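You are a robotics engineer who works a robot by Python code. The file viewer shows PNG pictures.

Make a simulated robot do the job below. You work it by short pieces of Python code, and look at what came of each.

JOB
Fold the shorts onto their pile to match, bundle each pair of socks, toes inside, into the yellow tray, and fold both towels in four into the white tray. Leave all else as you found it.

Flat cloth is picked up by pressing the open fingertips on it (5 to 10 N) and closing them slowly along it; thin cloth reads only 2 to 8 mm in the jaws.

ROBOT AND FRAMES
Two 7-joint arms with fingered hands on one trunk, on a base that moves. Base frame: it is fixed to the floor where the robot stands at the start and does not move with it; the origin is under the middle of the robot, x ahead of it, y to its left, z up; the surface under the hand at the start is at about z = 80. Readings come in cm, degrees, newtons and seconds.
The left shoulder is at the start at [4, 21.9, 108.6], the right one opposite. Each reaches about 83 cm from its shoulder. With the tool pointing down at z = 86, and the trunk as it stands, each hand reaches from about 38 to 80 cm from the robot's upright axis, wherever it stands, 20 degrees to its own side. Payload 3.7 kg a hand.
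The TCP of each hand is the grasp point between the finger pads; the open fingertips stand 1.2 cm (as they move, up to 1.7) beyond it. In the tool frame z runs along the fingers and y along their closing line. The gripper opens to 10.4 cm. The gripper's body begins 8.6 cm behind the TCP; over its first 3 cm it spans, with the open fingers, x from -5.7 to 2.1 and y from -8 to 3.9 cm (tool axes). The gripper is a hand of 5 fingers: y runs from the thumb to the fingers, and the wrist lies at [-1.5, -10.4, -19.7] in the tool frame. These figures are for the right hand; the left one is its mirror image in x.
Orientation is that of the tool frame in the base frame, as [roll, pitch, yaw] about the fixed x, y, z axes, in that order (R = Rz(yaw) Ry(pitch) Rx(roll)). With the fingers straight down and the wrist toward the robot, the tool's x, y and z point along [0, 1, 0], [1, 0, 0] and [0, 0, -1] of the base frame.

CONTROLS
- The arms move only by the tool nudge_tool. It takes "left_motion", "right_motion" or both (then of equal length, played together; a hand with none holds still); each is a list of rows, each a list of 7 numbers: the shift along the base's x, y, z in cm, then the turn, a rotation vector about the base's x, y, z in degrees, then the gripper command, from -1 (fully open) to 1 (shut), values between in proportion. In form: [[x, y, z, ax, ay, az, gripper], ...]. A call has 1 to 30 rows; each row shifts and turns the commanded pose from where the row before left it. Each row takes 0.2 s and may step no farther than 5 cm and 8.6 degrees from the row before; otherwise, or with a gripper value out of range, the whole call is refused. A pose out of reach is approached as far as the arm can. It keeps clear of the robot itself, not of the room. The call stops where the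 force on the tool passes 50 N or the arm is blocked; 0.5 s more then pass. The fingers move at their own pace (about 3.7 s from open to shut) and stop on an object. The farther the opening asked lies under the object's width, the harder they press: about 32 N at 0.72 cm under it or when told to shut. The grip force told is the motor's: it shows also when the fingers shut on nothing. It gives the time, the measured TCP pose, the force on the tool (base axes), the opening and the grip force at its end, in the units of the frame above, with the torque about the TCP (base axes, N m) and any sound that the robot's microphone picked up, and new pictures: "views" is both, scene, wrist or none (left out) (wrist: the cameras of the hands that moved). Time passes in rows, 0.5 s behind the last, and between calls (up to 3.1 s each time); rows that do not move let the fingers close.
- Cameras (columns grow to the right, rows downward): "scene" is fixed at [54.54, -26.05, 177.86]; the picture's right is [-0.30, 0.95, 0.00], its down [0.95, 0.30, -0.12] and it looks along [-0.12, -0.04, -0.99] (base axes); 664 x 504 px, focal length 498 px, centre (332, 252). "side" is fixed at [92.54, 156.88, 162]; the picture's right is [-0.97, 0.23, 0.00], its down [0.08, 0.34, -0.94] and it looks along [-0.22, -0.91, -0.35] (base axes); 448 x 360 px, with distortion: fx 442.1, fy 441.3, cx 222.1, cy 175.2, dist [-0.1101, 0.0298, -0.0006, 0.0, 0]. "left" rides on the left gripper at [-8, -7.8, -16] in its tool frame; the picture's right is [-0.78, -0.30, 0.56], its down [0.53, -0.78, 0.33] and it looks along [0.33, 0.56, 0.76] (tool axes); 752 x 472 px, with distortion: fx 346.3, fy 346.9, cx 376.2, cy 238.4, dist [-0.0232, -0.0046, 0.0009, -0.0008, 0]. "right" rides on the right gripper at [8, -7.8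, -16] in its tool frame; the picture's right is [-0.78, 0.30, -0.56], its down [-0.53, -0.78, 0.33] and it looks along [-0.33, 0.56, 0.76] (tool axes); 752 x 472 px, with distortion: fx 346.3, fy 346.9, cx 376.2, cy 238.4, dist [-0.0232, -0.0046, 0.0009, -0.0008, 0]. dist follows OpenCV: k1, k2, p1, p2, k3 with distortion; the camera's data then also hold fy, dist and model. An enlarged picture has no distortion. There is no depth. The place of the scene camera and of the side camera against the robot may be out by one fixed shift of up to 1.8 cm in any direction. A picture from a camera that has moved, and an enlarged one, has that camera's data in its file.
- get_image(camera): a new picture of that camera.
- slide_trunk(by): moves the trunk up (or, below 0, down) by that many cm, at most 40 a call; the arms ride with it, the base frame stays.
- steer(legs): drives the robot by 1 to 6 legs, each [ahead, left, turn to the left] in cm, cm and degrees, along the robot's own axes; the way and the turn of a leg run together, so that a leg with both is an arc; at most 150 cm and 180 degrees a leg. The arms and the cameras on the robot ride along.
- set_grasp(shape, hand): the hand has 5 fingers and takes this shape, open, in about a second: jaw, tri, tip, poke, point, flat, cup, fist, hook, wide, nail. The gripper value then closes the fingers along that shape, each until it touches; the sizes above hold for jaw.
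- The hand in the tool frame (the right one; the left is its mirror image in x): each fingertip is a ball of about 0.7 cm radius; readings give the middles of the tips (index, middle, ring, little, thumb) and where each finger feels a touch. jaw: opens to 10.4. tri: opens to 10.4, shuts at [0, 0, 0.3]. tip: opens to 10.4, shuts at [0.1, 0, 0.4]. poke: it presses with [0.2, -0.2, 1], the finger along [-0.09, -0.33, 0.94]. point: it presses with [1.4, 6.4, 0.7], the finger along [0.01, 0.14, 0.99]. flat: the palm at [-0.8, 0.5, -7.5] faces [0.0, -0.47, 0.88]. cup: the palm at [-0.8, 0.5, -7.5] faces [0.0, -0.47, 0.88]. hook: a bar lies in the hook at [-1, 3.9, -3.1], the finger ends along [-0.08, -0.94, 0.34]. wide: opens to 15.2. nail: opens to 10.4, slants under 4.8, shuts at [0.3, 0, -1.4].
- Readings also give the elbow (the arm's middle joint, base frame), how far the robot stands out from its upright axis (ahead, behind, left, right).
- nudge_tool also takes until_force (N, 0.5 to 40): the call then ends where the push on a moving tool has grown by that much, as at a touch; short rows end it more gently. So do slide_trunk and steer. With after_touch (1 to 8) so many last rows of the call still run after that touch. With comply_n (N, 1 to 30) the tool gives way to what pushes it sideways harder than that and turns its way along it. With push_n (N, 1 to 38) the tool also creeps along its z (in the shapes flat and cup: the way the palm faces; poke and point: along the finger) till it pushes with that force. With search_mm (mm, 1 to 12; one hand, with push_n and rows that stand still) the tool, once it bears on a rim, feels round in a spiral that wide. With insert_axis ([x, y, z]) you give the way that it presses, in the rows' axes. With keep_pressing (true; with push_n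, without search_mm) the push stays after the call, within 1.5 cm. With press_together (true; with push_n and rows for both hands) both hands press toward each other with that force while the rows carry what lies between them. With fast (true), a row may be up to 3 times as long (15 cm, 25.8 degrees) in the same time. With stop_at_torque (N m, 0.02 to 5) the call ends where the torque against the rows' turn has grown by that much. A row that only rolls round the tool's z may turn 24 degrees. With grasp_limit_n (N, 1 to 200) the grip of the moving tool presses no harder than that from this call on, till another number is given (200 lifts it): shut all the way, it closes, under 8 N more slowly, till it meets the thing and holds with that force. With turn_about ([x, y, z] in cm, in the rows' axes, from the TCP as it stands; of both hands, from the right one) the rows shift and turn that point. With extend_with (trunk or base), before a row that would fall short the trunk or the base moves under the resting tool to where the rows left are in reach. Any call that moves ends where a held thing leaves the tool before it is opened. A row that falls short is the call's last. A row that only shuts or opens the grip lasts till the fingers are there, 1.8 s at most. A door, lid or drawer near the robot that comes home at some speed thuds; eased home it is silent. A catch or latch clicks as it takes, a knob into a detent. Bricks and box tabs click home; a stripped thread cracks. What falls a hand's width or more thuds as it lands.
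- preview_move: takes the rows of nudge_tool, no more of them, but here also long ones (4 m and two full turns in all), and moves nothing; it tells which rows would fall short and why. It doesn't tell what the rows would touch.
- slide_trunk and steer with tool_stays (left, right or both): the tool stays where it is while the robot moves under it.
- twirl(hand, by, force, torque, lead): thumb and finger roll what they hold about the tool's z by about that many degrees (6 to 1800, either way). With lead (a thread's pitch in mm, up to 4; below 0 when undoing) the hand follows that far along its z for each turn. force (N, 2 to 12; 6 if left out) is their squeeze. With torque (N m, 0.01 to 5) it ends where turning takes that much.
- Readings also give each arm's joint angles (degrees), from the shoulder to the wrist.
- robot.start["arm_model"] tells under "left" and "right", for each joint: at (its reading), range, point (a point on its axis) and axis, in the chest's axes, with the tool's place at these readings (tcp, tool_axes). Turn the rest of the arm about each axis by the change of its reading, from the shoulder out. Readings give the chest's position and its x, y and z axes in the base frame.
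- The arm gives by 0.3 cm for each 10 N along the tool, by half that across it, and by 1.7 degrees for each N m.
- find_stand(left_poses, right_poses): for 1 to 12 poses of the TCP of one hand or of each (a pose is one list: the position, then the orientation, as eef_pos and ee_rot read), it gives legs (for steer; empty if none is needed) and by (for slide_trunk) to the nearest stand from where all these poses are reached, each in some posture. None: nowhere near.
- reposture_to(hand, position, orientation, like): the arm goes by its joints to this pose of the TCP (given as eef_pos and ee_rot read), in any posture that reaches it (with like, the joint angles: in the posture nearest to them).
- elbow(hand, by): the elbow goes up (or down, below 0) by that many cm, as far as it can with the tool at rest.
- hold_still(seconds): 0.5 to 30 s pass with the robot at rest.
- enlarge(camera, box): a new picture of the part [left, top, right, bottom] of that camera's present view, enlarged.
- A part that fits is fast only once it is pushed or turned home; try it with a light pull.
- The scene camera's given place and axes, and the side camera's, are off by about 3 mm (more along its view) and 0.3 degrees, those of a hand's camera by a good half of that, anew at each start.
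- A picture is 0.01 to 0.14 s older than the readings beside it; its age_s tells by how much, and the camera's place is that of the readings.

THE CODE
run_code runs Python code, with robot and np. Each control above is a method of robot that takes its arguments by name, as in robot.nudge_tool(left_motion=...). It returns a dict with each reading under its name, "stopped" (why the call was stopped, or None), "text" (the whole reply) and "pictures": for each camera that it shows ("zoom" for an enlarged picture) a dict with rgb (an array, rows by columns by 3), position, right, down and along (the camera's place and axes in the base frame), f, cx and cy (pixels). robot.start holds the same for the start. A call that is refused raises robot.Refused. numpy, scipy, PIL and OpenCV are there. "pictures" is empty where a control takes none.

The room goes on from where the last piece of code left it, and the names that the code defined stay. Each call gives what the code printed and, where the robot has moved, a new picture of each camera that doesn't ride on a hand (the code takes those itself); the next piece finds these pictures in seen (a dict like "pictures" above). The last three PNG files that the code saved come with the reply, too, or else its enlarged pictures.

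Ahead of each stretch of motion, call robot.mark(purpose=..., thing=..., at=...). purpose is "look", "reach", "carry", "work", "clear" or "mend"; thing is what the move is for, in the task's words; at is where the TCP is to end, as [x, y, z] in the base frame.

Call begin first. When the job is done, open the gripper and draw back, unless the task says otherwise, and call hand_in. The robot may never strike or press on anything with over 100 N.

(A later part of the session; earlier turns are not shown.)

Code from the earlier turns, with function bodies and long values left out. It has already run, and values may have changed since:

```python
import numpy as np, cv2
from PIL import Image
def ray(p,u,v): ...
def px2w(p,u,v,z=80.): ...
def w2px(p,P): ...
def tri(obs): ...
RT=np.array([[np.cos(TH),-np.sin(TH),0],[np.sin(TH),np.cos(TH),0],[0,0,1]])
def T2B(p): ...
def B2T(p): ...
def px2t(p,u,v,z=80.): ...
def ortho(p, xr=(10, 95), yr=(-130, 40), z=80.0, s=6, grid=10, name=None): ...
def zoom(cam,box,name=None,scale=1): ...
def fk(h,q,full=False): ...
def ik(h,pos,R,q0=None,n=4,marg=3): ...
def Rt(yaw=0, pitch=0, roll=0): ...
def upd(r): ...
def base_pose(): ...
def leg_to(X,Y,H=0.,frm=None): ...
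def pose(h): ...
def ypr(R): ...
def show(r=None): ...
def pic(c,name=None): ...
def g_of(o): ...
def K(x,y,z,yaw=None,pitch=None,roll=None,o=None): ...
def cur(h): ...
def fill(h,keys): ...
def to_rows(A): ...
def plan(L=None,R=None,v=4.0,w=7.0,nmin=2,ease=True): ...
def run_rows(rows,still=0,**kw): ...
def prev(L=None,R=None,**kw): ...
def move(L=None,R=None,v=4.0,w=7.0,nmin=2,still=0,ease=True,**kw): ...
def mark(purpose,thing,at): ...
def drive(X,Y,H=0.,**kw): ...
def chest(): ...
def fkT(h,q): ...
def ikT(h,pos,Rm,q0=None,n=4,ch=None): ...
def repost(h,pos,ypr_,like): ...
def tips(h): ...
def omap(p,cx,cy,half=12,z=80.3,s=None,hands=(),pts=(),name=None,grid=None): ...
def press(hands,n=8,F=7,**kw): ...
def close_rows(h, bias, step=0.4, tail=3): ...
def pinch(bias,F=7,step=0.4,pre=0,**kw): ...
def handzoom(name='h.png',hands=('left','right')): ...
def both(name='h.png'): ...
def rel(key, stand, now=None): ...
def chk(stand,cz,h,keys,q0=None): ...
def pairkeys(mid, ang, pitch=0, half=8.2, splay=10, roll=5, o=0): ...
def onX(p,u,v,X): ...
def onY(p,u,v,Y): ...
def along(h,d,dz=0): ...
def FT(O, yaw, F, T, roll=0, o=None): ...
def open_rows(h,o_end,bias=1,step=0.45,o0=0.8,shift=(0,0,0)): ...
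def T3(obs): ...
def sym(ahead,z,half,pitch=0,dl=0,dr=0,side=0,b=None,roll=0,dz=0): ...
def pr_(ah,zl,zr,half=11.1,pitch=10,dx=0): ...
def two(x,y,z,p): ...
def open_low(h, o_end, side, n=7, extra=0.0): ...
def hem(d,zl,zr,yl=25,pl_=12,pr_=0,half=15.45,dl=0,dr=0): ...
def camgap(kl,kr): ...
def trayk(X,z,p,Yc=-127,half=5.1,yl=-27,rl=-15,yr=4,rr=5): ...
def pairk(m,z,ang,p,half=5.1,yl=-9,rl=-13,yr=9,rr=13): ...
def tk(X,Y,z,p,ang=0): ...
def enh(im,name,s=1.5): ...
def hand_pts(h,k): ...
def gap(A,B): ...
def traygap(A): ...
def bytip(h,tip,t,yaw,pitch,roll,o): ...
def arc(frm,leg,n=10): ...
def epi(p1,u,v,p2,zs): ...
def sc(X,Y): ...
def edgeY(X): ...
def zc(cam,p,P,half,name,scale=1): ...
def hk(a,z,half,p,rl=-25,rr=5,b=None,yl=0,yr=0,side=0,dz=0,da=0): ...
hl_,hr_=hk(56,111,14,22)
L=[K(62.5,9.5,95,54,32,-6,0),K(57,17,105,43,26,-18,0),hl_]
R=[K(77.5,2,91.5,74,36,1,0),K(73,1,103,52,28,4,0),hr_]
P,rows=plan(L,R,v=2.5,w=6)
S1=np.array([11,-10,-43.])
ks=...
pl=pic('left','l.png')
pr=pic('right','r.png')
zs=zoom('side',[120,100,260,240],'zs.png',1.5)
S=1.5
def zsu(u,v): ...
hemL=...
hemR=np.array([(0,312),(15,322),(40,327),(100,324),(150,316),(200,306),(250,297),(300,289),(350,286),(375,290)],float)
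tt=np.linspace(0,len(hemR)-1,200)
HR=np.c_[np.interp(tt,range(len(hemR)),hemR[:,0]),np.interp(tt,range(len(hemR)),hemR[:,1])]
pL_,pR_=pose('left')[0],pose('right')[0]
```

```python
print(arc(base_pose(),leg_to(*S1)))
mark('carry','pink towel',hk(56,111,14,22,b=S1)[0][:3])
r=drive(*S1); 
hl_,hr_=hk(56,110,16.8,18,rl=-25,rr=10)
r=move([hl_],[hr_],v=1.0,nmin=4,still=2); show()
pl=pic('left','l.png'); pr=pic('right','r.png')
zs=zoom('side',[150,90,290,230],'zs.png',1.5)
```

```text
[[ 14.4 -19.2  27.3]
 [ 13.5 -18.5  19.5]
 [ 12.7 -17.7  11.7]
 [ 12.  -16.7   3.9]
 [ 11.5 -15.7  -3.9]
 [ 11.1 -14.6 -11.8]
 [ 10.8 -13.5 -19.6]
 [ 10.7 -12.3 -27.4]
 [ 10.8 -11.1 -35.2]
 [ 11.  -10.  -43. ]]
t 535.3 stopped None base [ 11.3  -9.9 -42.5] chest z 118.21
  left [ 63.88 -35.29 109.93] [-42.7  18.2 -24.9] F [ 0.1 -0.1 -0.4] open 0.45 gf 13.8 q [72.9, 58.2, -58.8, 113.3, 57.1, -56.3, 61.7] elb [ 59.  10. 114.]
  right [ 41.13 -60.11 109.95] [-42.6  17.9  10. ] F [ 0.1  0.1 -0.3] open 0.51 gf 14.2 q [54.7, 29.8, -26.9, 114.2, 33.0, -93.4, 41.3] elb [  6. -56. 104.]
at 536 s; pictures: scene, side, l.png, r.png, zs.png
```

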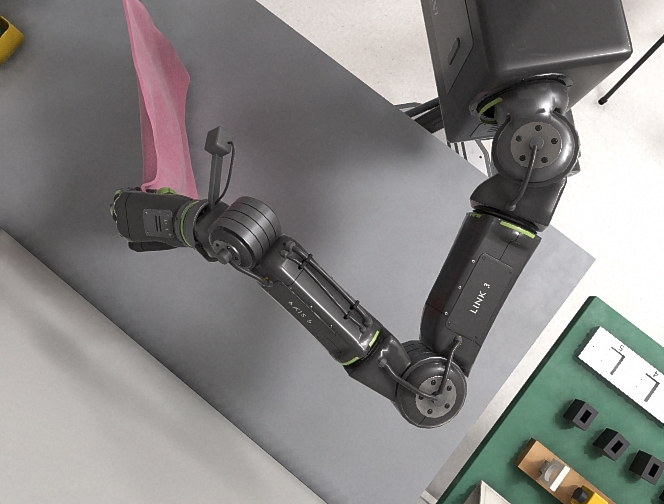

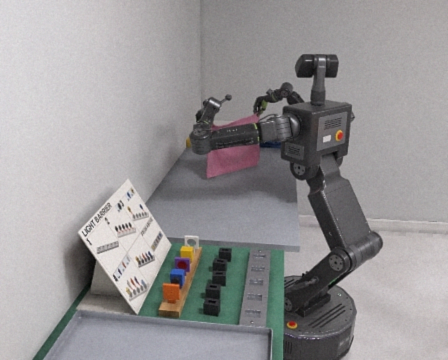

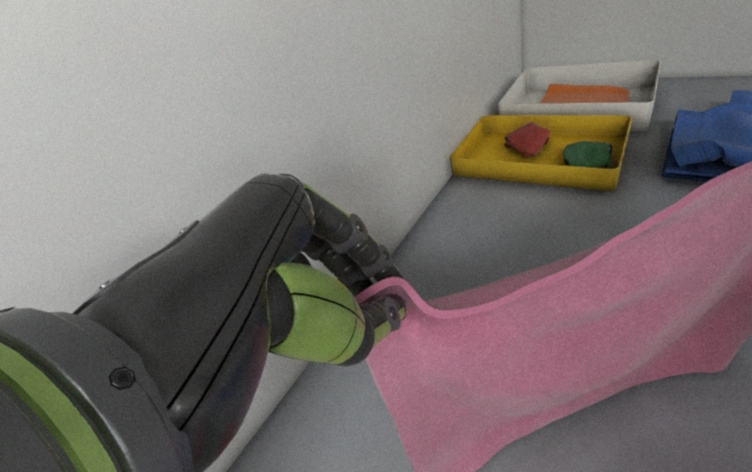

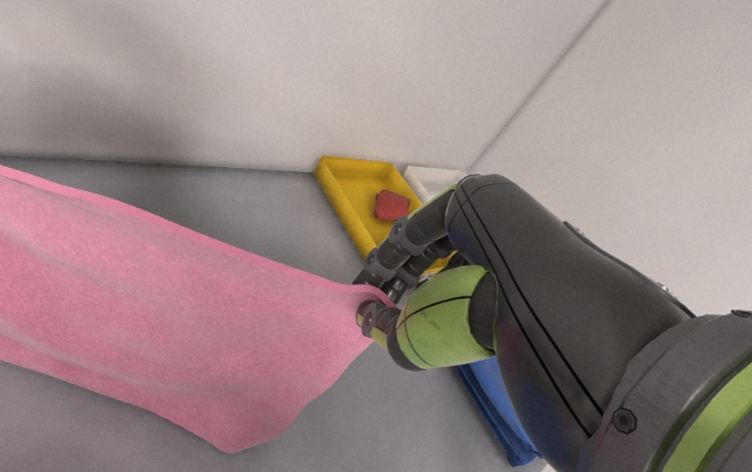

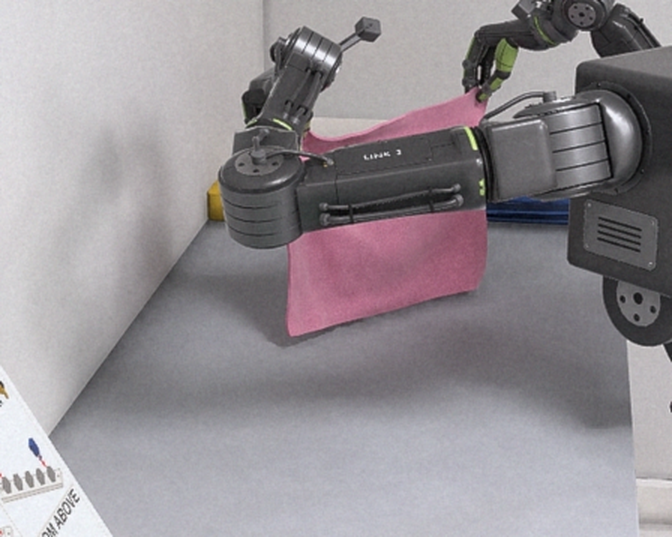

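```python
zz=zoom('scene',[40,0,300,200],'zz.png',1.5)
def AS(P,b=None):
    b=base_pose() if b is None else b; t=np.radians(b[2]); d=np.array(P[:2])-b[:2]
    return np.array([d@[np.cos(t),np.sin(t)],d@[-np.sin(t),np.cos(t)],P[2]]).round(1)
def fromAS(a,s,z,b=None):
    b=base_pose() if b is None else b; t=np.radians(b[2])
    return np.array([b[0]+a*np.cos(t)-s*np.sin(t),b[1]+a*np.sin(t)+s*np.cos(t),z])
def onA(p,u,v,a):
    b=base_pose(); t=np.radians(b[2]); f=np.array([np.cos(t),np.sin(t),0]); d=B2T(ray(p,u,v)); o=B2T(p['position'])
    return o+d*((a+b[:2]@f[:2]-o@f)/(d@f))
for uv in [(318,140),(345,138),(380,124),(420,108),(450,98),(478,87)]: print(AS(onA(zs,uv[0]/1.5,uv[1]/1.5,55.5)))
print('bottom')
for uv in [(290,337),(330,327),(380,312),(430,298),(478,289)]: print(AS(onA(zs,uv[0]/1.5,uv[1]/1.5,55.5)))
print('corner R',AS(T3([(pr,232,453),(pl,724,371)])[0]))
print([AS(px2t(pr,*uv,81.2)) for uv in [(0,360),(80,385),(150,410),(232,453),(275,438)]])
print([AS(px2t(pl,*uv,81.2)) for uv in [(480,470),(520,438),(600,402),(660,378),(724,371)]])
```

```text
[ 55.5  14.4 108. ]
[ 55.5   9.7 107.5]
[ 55.5   3.5 108.5]
[ 55.5  -3.9 109.6]
[ 55.5  -9.6 110.2]
[ 55.5 -15.1 111.1]
bottom
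[55.5 19.5 81.3]
[55.5 12.4 81. ]
[55.5  3.2 81.1]
[55.5 -6.5 81.1]
[ 55.5 -16.3  80.3]
corner R [ 55.4 -16.5  79.3]
[array([55.2,  7. , 81.2]), array([55.8, -0.1, 81.2]), array([56.1, -7. , 81.2]), array([ 55.1, -16.3,  81.2]), array([ 57.9, -20.1,  81.2])]
[array([55. , 13.8, 81.2]), array([56.4,  8.4, 81.2]), array([56.7, -1.4, 81.2]), array([56.6, -8.9, 81.2]), array([ 54.8, -15.1,  81.2])]
at 539 s; pictures: zz.png
```

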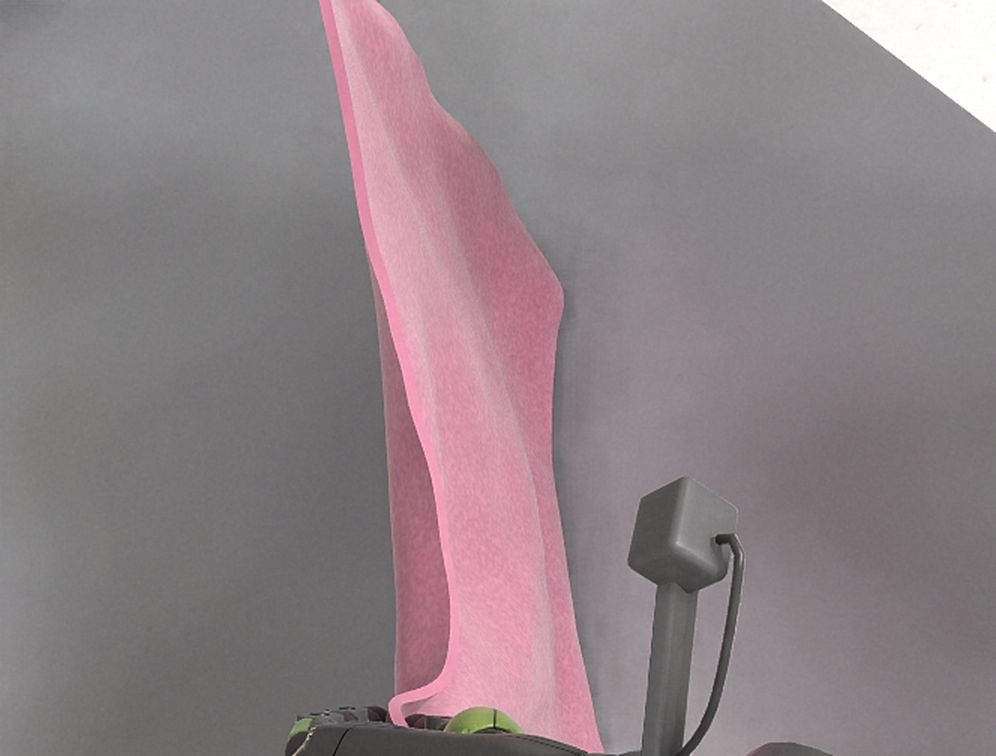

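```python
ks=[hk(60,109.2,17.2,16,rl=-25,rr=10),hk(66,104,17.3,14,rl=-25,rr=10),hk(72,97.5,17.3,15,rl=-25,rr=8),hk(76.3,92.8,17.3,18,rl=-25,rr=6)]
L=[k[0] for k in ks]; R=[k[1] for k in ks]
prev(L,R,v=1.6)
print(max(p[0]+r_ for p,r_ in hand_pts('left',L[-1])))
mark('work','pink towel',L[-1][:3])
r=move(L,R,v=1.6); show()
zz=zoom('scene',[40,0,320,230]); im=omap(zz,56,-52,half=26,z=80.5,grid=5,name='o.png')
zs=zoom('side',[150,110,290,210],'zs.png',1.5)
pl=pic('left','l.png'); pr=pic('right')
```

```text
19 rows: every row is in reach
left fingertips at the last pose, as now bent (base frame): [[56.2, -75.3, 93.1], [57.5, -74.5, 92.4], [58.9, -73.7, 91.9], [60.7, -72.9, 92.4], [56.0, -73.8, 92.7]]
right fingertips at the last pose, as now bent (base frame): [[26.3, -89.9, 92.9], [24.9, -90.9, 92.7], [23.2, -91.1, 92.8], [21.7, -91.6, 93.8], [25.0, -89.0, 92.6]]
87.13633123809593
t 547.6 stopped None base [ 11.3  -9.9 -42.5] chest z 118.11
  left [ 79.2  -48.78  92.85] [-42.5  17.8 -25.2] F [ 0.  -0.1 -0.3] open 0.45 gf 13.6 q [68.0, 24.3, -60.3, 43.6, 76.9, -29.8, 10.5] elb [ 57.  -7. 108.]
  right [ 55.88 -74.21  92.82] [-42.7  18.2   6.1] F [-0.1  0.2 -0.1] open 0.51 gf 14.0 q [60.4, 12.5, -34.9, 50.6, 23.5, -47.0, 22.6] elb [ 16. -52. 104.]
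at 549 s; pictures: scene, side, o.png, zs.png, l.png
```

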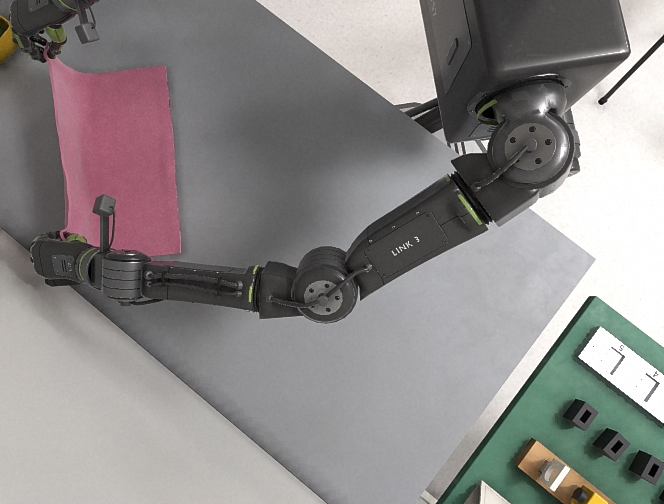

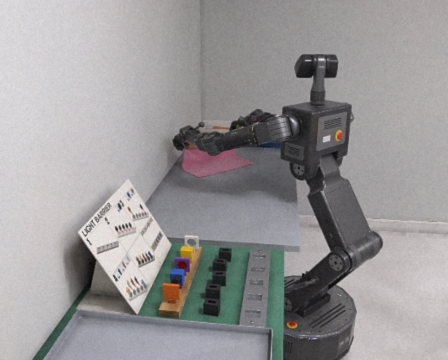

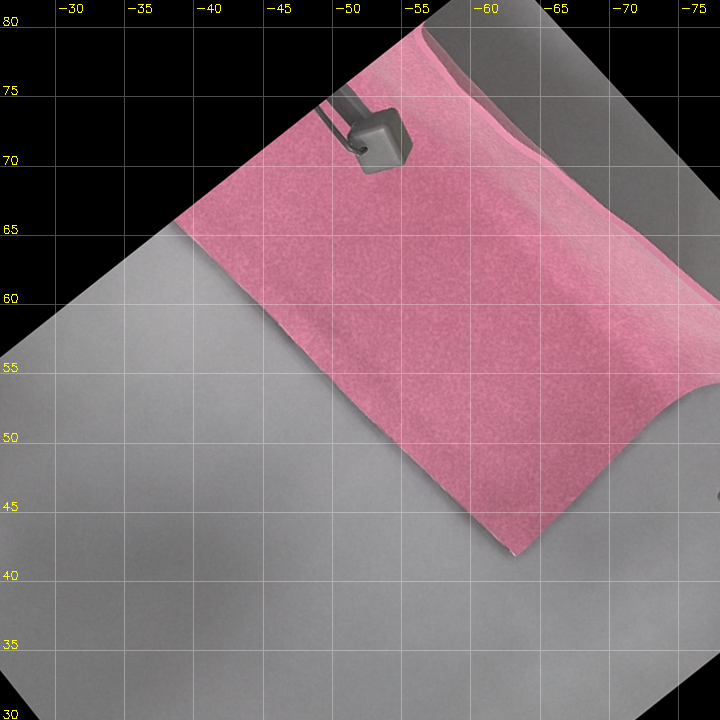

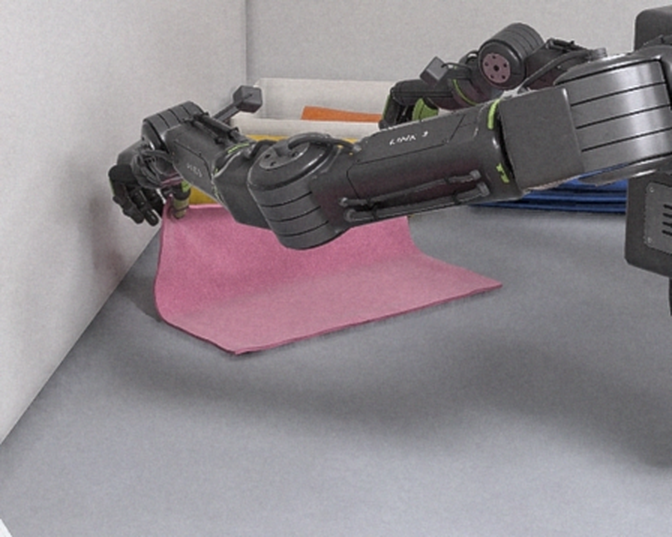

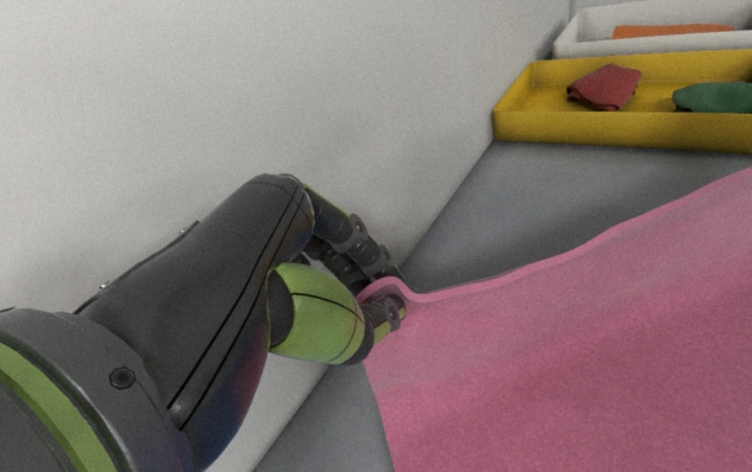

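```python
def ortho_as(p,ar,sr,z=80.5,s=18,name=None,hands=(),grid=2,b=None):
    A,Sg=np.meshgrid(np.arange(ar[1],ar[0],-1/s),np.arange(sr[1],sr[0],-1/s),indexing='ij')
    b=base_pose() if b is None else b; t=np.radians(b[2])
    Pw=np.stack([b[0]+A*np.cos(t)-Sg*np.sin(t),b[1]+A*np.sin(t)+Sg*np.cos(t),np.full_like(A,z)],-1)
    uv=w2px(p,Pw@RT.T).astype(np.float32)
    im=cv2.remap(p['rgb'],uv[...,0],uv[...,1],cv2.INTER_CUBIC)
    ov=im.copy()
    for a in np.arange(np.ceil(ar[0]/grid)*grid,ar[1],grid):
        v=int((ar[1]-a)*s); cv2.line(ov,(0,v),(im.shape[1],v),(255,255,255),1); cv2.putText(im,f'{a:g}',(2,v-2),0,.4,(255,255,0),1)
    for q in np.arange(np.ceil(sr[0]/grid)*grid,sr[1],grid):
        u=int((sr[1]-q)*s); cv2.line(ov,(u,0),(u,im.shape[0]),(255,255,255),1); cv2.putText(im,f'{q:g}',(u+2,12),0,.4,(255,255,0),1)
    im=cv2.addWeighted(im,.8,ov,.2,0)
    if name: Image.fromarray(im).save(name)
    return im
print(np.allclose(T2B(np.array([1.,2,3])),np.array([1.,2,3])@RT.T))
zz=zoom('scene',[20,20,320,280]); ortho_as(zz,(52,82),(-25,25),s=22,name='o.png')
zz1=zoom('scene',[10,10,110,100],'z1.png'); zz2=zoom('scene',[20,200,130,290],'z2.png')
```

```text
True
at 553 s; pictures: o.png, z1.png, z2.png
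```

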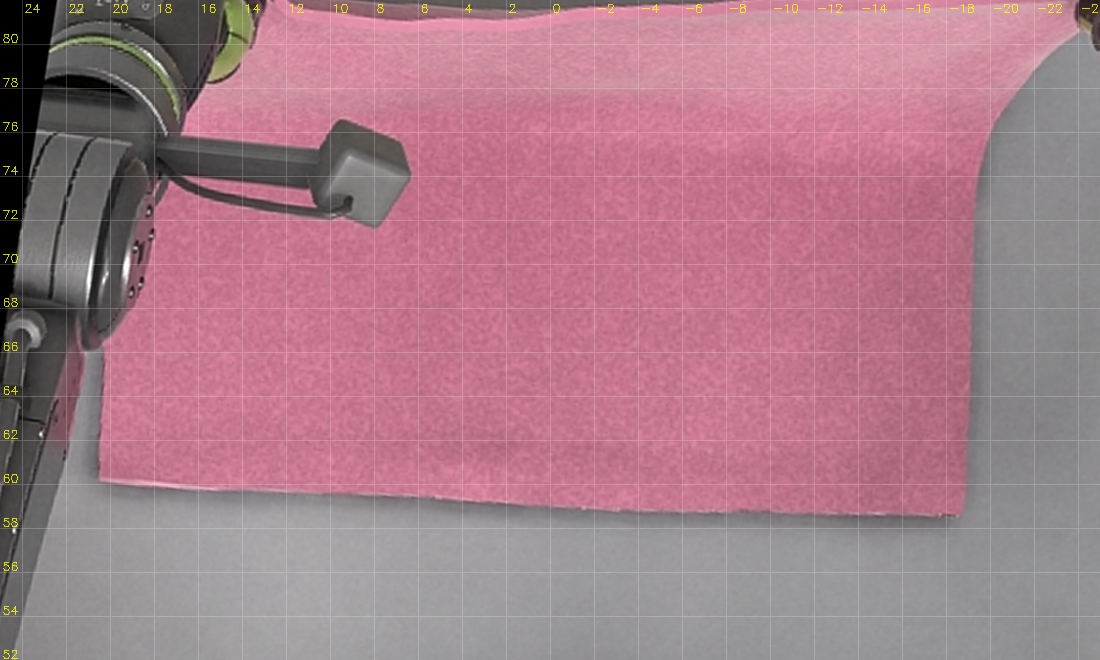

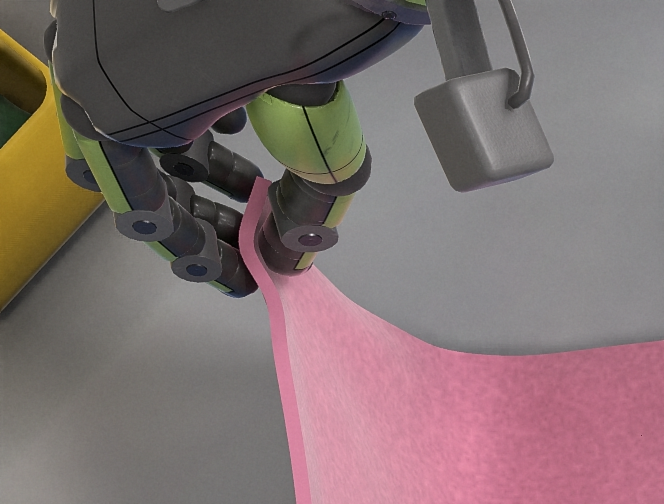

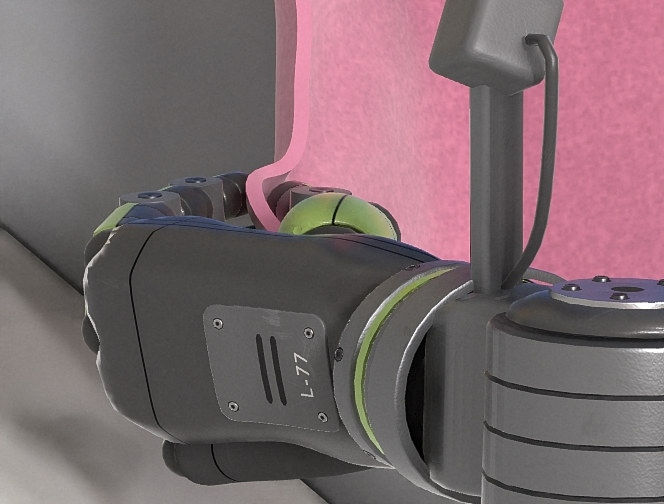

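```python
def KA(a,s,z,yaw,p,r_,o=0): return K(*fromAS(a,s,z),base_pose()[2]+yaw,p,r_,o)
L=[KA(72,17.5,92.0,-4,24,-24),KA(66.6,17.7,89.0,-10,31,-22),KA(62.9,17.8,85.2,-15,36,-20)]
R=[KA(71,-17.1,92.0,0,24,5),KA(65.3,-16.9,89.0,0,31,4),KA(61.5,-16.9,85.2,0,36,3)]
prev(L,R,v=1.5,w=4)
P,rows=plan(L,R,v=1.5,w=4)
print([round(max(p[0]+r_ for p,r_ in hand_pts('left',k)),1) for k in P['left']], [round(min(p[2]-r_ for p,r_ in hand_pts('left',k)),1) for k in P['left']])
```

```text
13 rows: every row is in reach
left fingertips at the last pose, as now bent (base frame): [[50.4, -62.8, 85.7], [52.0, -62.4, 85.2], [53.5, -62.2, 84.8], [55.4, -61.6, 85.4], [50.6, -61.5, 85.0]]
right fingertips at the last pose, as now bent (base frame): [[20.0, -76.4, 85.5], [18.6, -77.4, 85.5], [16.9, -77.6, 85.5], [15.3, -77.8, 86.5], [18.7, -75.7, 84.9]]
[np.float64(87.2), np.float64(86.7), np.float64(85.9), np.float64(85.0), np.float64(84.1), np.float64(83.1), np.float64(82.2), np.float64(81.2), np.float64(80.3), np.float64(79.4), np.float64(78.6), np.float64(77.8), np.float64(77.0), np.float64(76.7)] [np.float64(91.2), np.float64(91.2), np.float64(91.1), np.float64(90.9), np.float64(90.6), np.float64(90.3), np.float64(89.7), np.float64(89.1), np.float64(88.3), np.float64(87.6), np.float64(86.7), np.float64(85.6), np.float64(84.5), np.float64(83.9)]
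at 556 s; pictures: scene, side
```

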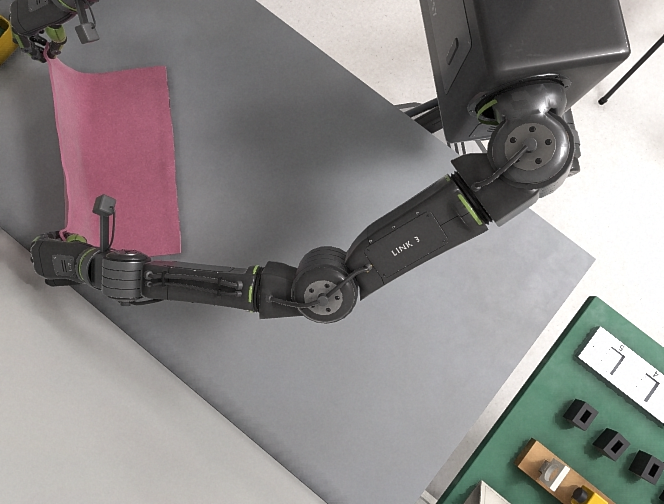

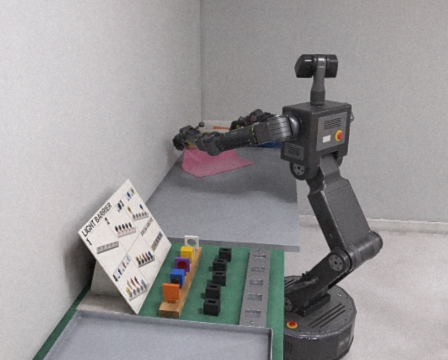

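```python
mark('work','pink towel',L[-1][:3])
r=move(L,R,v=1.5,w=4); show()
zz=zoom('scene',[20,20,320,280]); ortho_as(zz,(52,82),(-25,25),s=22,z=81,name='o.png')
pl=pic('left','l.png'); pr=pic('right','r.png')
```

```text
t 560.1 stopped None base [ 11.3  -9.9 -42.5] chest z 118.19
  left [ 69.66 -39.33  85.32] [-57.3  36.3 -20.1] F [-0.6 -0.4  0.1] open 0.45 gf 13.5 q [48.6, 47.2, -71.5, 78.9, 65.8, 3.4, 16.0] elb [ 57.   7. 104.]
  right [ 45.08 -63.86  85.29] [-42.3  35.8   2.8] F [0.6 0.8 0.2] open 0.51 gf 13.7 q [20.2, 22.0, -30.3, 95.7, -15.1, -40.0, 48.0] elb [  0. -45.  91.]
at 561 s; pictures: scene, side, o.png, l.png, r.png
```

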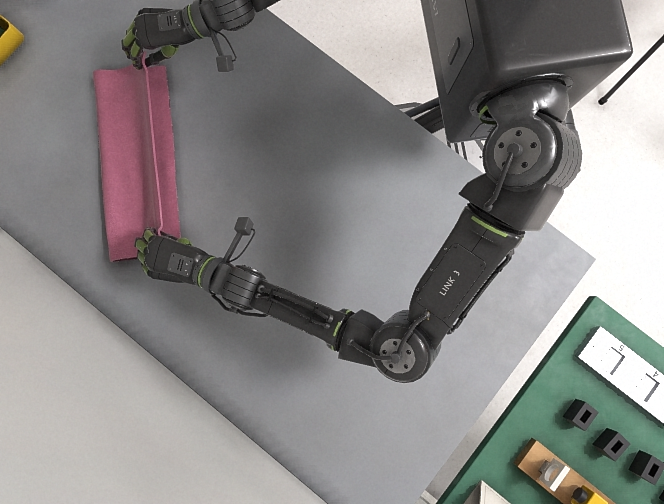

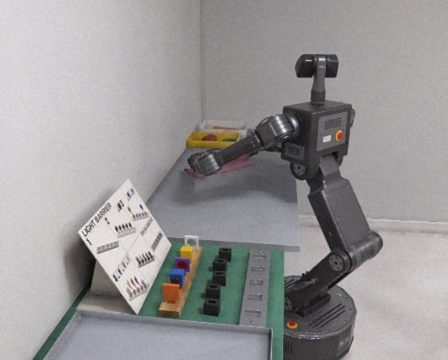

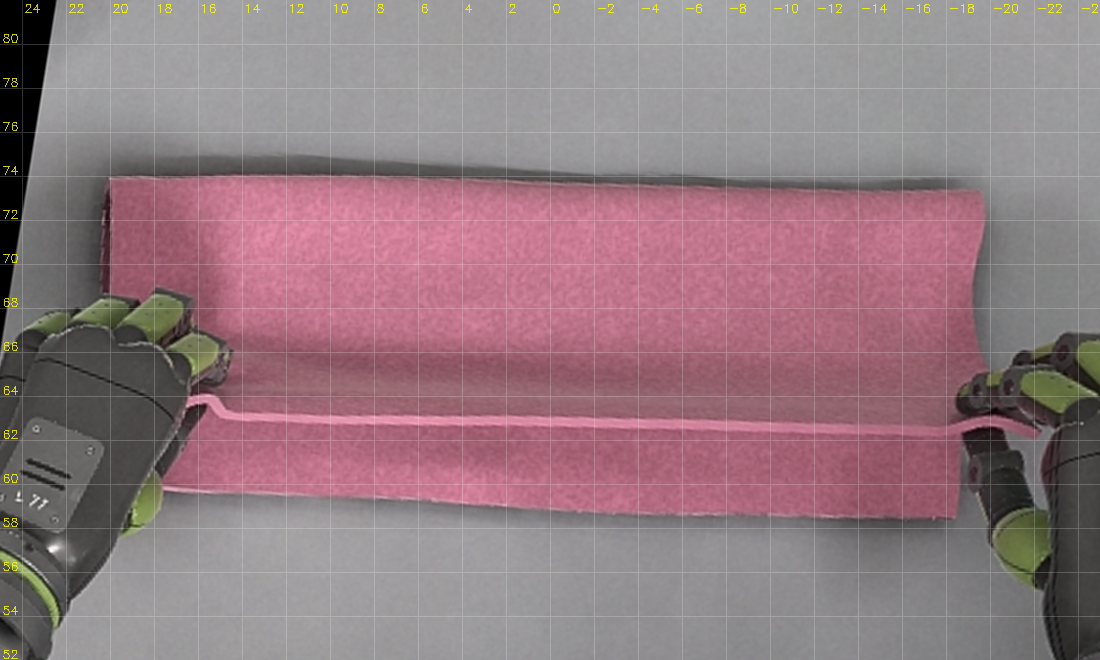

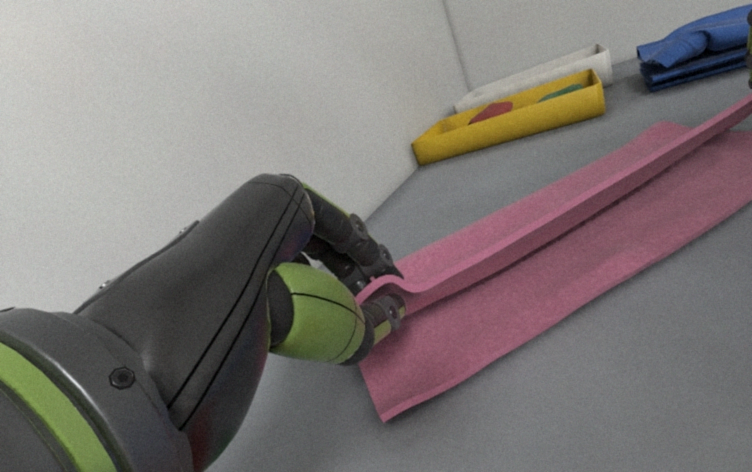

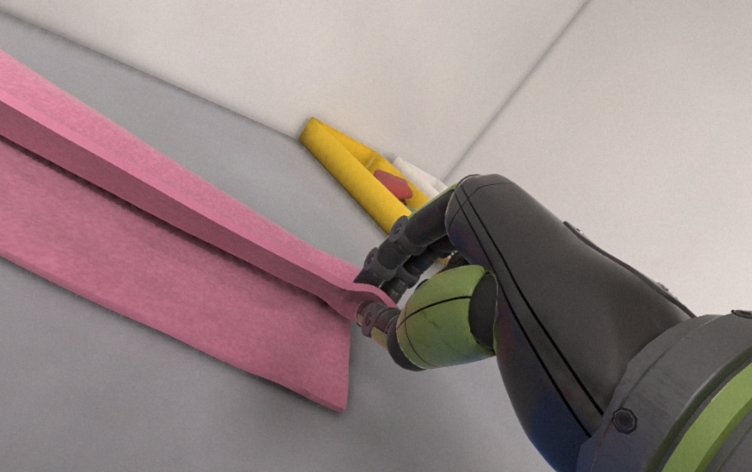

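```python
zr=zoom('right',[0,40,400,420],'zr.png',1.4); zl=zoom('left',[340,90,752,430],'zl.png',1.4)
def hemfit(p,uv,ps_=None):
    # intersect with the sheet of scene rays through the hem seen in the ortho picture
    best=None
    for zq in np.arange(82,89,0.05):
        P=px2t(p,*uv,zq); q=w2px(zz,T2B(P)); A=AS(px2t(zz,q[0],q[1],81.))
        A=px2t(zz,q[0],q[1],81.); b=base_pose(); t=np.radians(b[2]); d=A[:2]-b[:2]; a=d@[np.cos(t),np.sin(t)]; s=d@[-np.sin(t),np.cos(t)]
        e=abs(a-np.interp(s,[-18,0,14],[62.35,62.85,63.1]))
        if best is None or e<best[0]: best=(e,AS(P))
    return best[1]
print('hem R',[hemfit(pr,uv) for uv in [(0,94),(100,152),(200,210),(300,266),(340,287)]])
print('hem L',[hemfit(pl,uv) for uv in [(420,290),(480,262),(560,217),(650,164),(740,105)]])
print('fold R',[AS(onA(pr,*uv,72.5)) for uv in [(0,50),(50,85),(100,117),(200,180),(300,240),(350,265)]])
print('fold L',[AS(onA(pl,*uv,72.5)) for uv in [(400,265),(450,236),(550,183),(620,148),(660,122)]])
print('lower',AS(px2t(pr,342,409,80.6)),AS(px2t(pl,383,420,80.6)),[AS(px2t(pl,*uv,80.6)) for uv in [(450,388),(550,326),(650,266)]],[AS(px2t(pr,*uv,80.6)) for uv in [(0,256),(100,305),(200,352)]])
```

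```text
hem R [array([61.6,  1.9, 85. ]), array([61.5, -2.5, 85.1]), array([61.3, -7.2, 85.2]), array([ 61.1, -12.6,  85.3]), array([ 60.9, -14.9,  85.5])]
hem L [array([61.7, 15.9, 85.5]), array([61.8, 12. , 85.1]), array([61.7,  6.2, 85. ]), array([61.5, -1.3, 85. ]), array([ 61.1, -10. ,  85.6])]
fold R [array([72.5, 10.6, 81.7]), array([72.5,  7.1, 81.5]), array([72.5,  3.5, 81.3]), array([72.5, -4.3, 81.2]), array([ 72.5, -13.3,  81.2]), array([ 72.5, -18.2,  81.6])]
fold L [array([72.5, 13.7, 82.1]), array([72.5,  8.4, 82.2]), array([72.5, -3.2, 81.9]), array([ 72.5, -12.6,  81.4]), array([ 72.5, -18.8,  81.8])]
lower [ 58.5 -18.5  80.6] [60.5 20.7 80.6] [array([59.9, 16.9, 80.6]), array([59.6, 10.3, 80.6]), array([59.1,  3. , 80.6])] [array([58.2, -2.1, 80.6]), array([58.2, -6.1, 80.6]), array([ 58.1, -10.7,  80.6])]
at 565 s; pictures: zr.png, zl.png
```

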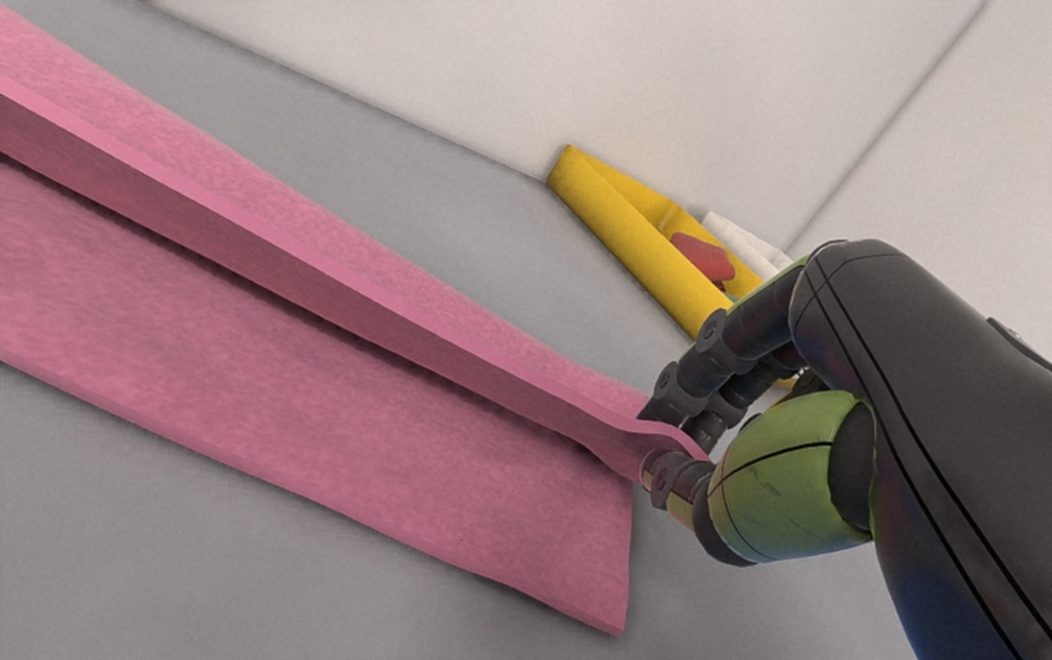

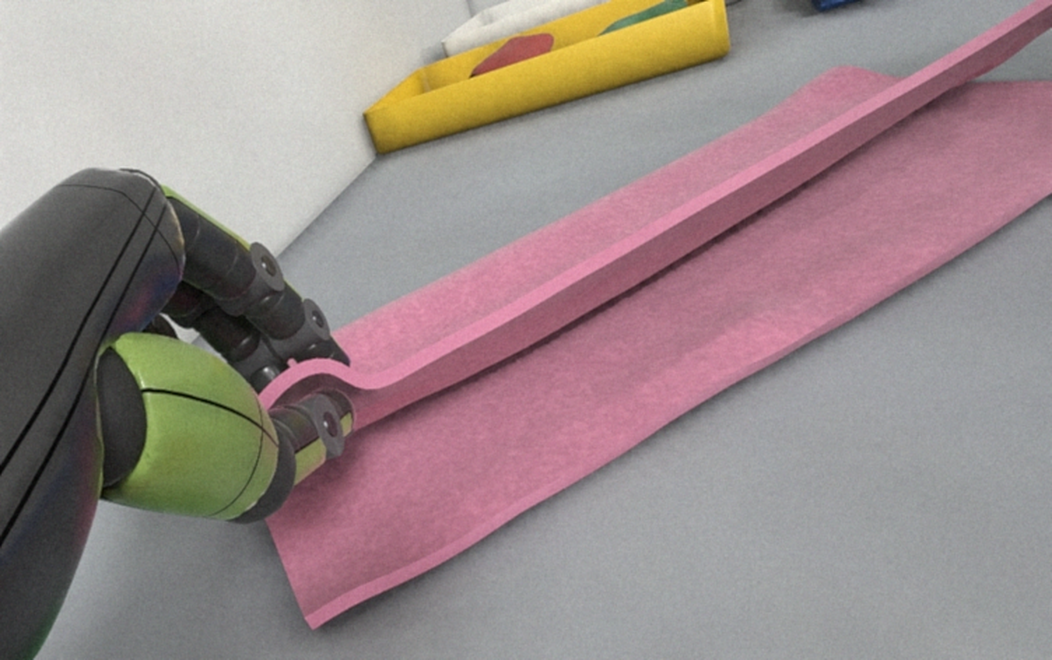

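```python
L=[KA(62.0,17.8,83.8,-15,36.5,-19),KA(61.4,17.8,82.5,-15,37,-18)]; R=[KA(60.7,-16.75,83.8,0,36.5,3),KA(60.1,-16.6,82.4,0,37,3)]
mark('work','pink towel',L[-1][:3])
r=move(L,R,v=0.8,until_force=5); show()
zz=zoom('scene',[20,20,320,280]); ortho_as(zz,(52,82),(-25,25),s=22,z=81,name='o.png')
pl=pic('left'); pr=pic('right')
zr=zoom('right',[100,140,460,420],'zr.png'); zl=zoom('left',[300,150,660,430],'zl.png')
```

```text
t 567.1 stopped None base [ 11.3  -9.9 -42.5] chest z 118.19
  left [ 68.55 -38.21  82.39] [-57.8  36.7 -17.7] F [-0.1 -0.4  0.2] open 0.45 gf 13.7 q [37.9, 45.0, -60.3, 79.5, 63.3, 1.7, 8.7] elb [ 54.   8. 100.]
  right [ 44.37 -62.77  82.36] [-42.3  37.2   3. ] F [ 0.2  0.2 -0.2] open 0.51 gf 14.1 q [15.3, 19.5, -28.3, 93.8, -22.2, -34.4, 50.8] elb [ -1. -43.  90.]
at 568 s; pictures: scene, side, o.png, zr.png, zl.png
```

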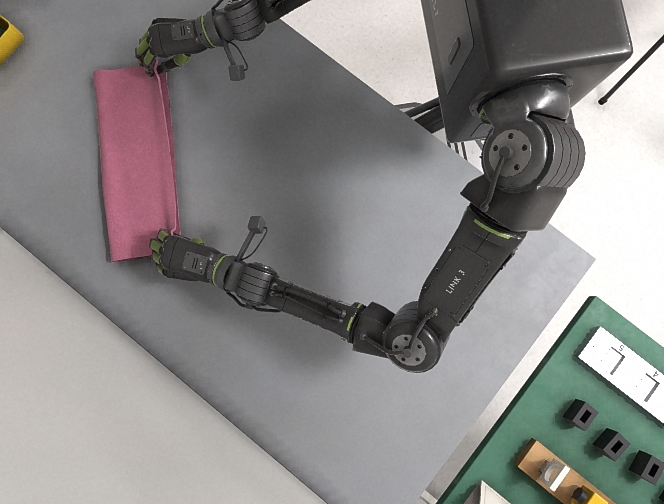

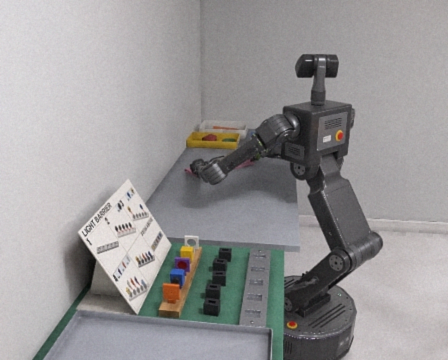

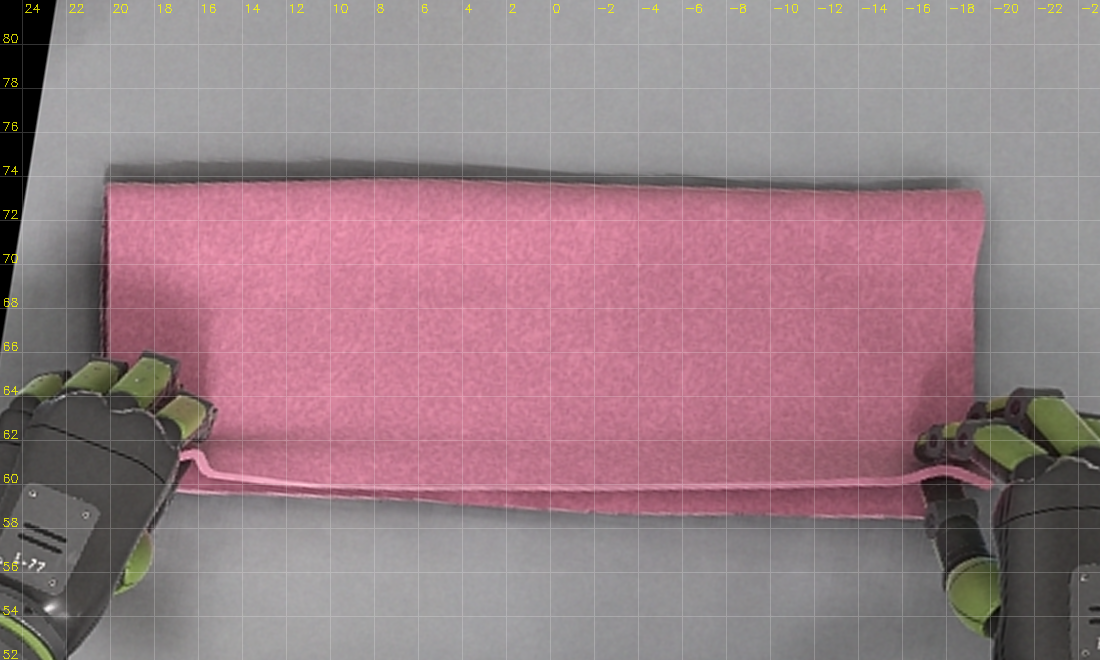

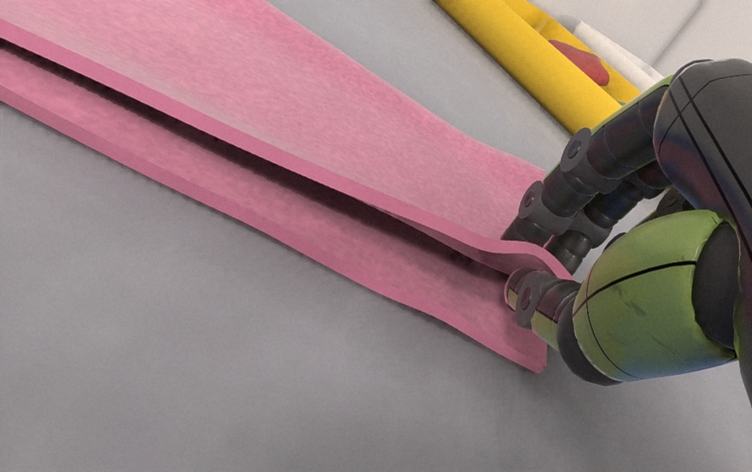

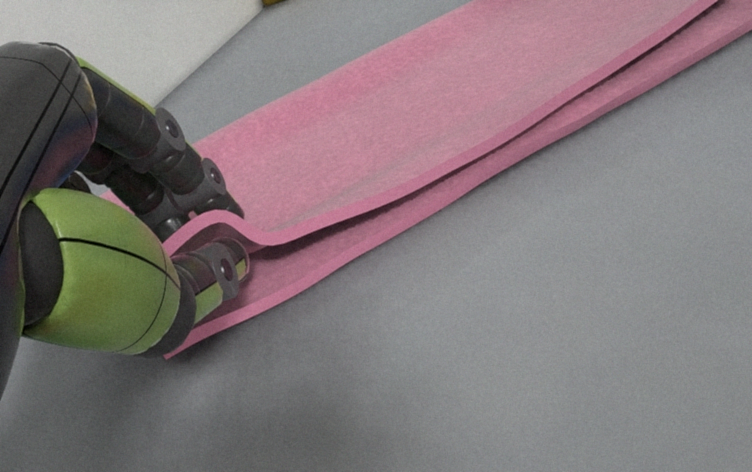

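```python
def rel_open(h,o,back,up,out=0):
    k=cur(h); Rm=Rt(*k[3:6]); t=np.radians(base_pose()[2]); f=np.array([np.cos(t),np.sin(t),0]); l=np.array([-f[1],f[0],0])*(1 if h=='left' else -1)
    p=k[:3]+Rm[:,1]*max(0,o-0.6)/2-f*back+l*out+[0,0,up]
    return K(*p,*k[3:6],o)
mark('clear','pink towel',rel_open('left',3,4,6,1)[:3])
Ls=[rel_open('left',o,0,0) for o in (0.9,1.4,1.9,2.4,2.9)]; Rs=[rel_open('right',o,0,0) for o in (0.9,1.4,1.9,2.4,2.9)]
L2=[rel_open('left',2.9,1.5,0.0,0.5),rel_open('left',3.2,3.5,0.6,1.0),rel_open('left',4,5,5,1)]; R2=[rel_open('right',2.9,1.5,0.0,0.5),rel_open('right',3.2,3.5,0.6,1.0),rel_open('right',4,5,5,1)]
rows={'left':to_rows(np.array([cur('left')]+Ls,float)),'right':to_rows(np.array([cur('right')]+Rs,float))}
r=run_rows(rows,still=1)
r=move(L2,R2,v=1.0); show()
zz=zoom('scene',[20,20,320,280]); ortho_as(zz,(52,82),(-25,25),s=22,z=81,name='o.png')
pl=pic('left','l.png'); pr=pic('right','r.png')
```

```text
t 573.0 stopped None base [ 11.3  -9.9 -42.5] chest z 118.24
  left [ 66.22 -35.22  88.4 ] [-57.7  36.7 -17.7] F [-0.1  0.1  0. ] open 3.89 gf 0.0 q [22.6, 46.6, -35.0, 97.1, 53.1, -15.0, 11.7] elb [51. 12. 98.]
  right [ 41.02 -61.1   88.23] [-42.4  37.    3. ] F [-0.1  0.1 -0.1] open 3.9 gf 0.2 q [13.3, 26.1, -28.1, 109.9, -14.8, -45.9, 47.5] elb [ -4. -44.  91.]
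at 573 s; pictures: scene, side, o.png, l.png, r.png
```

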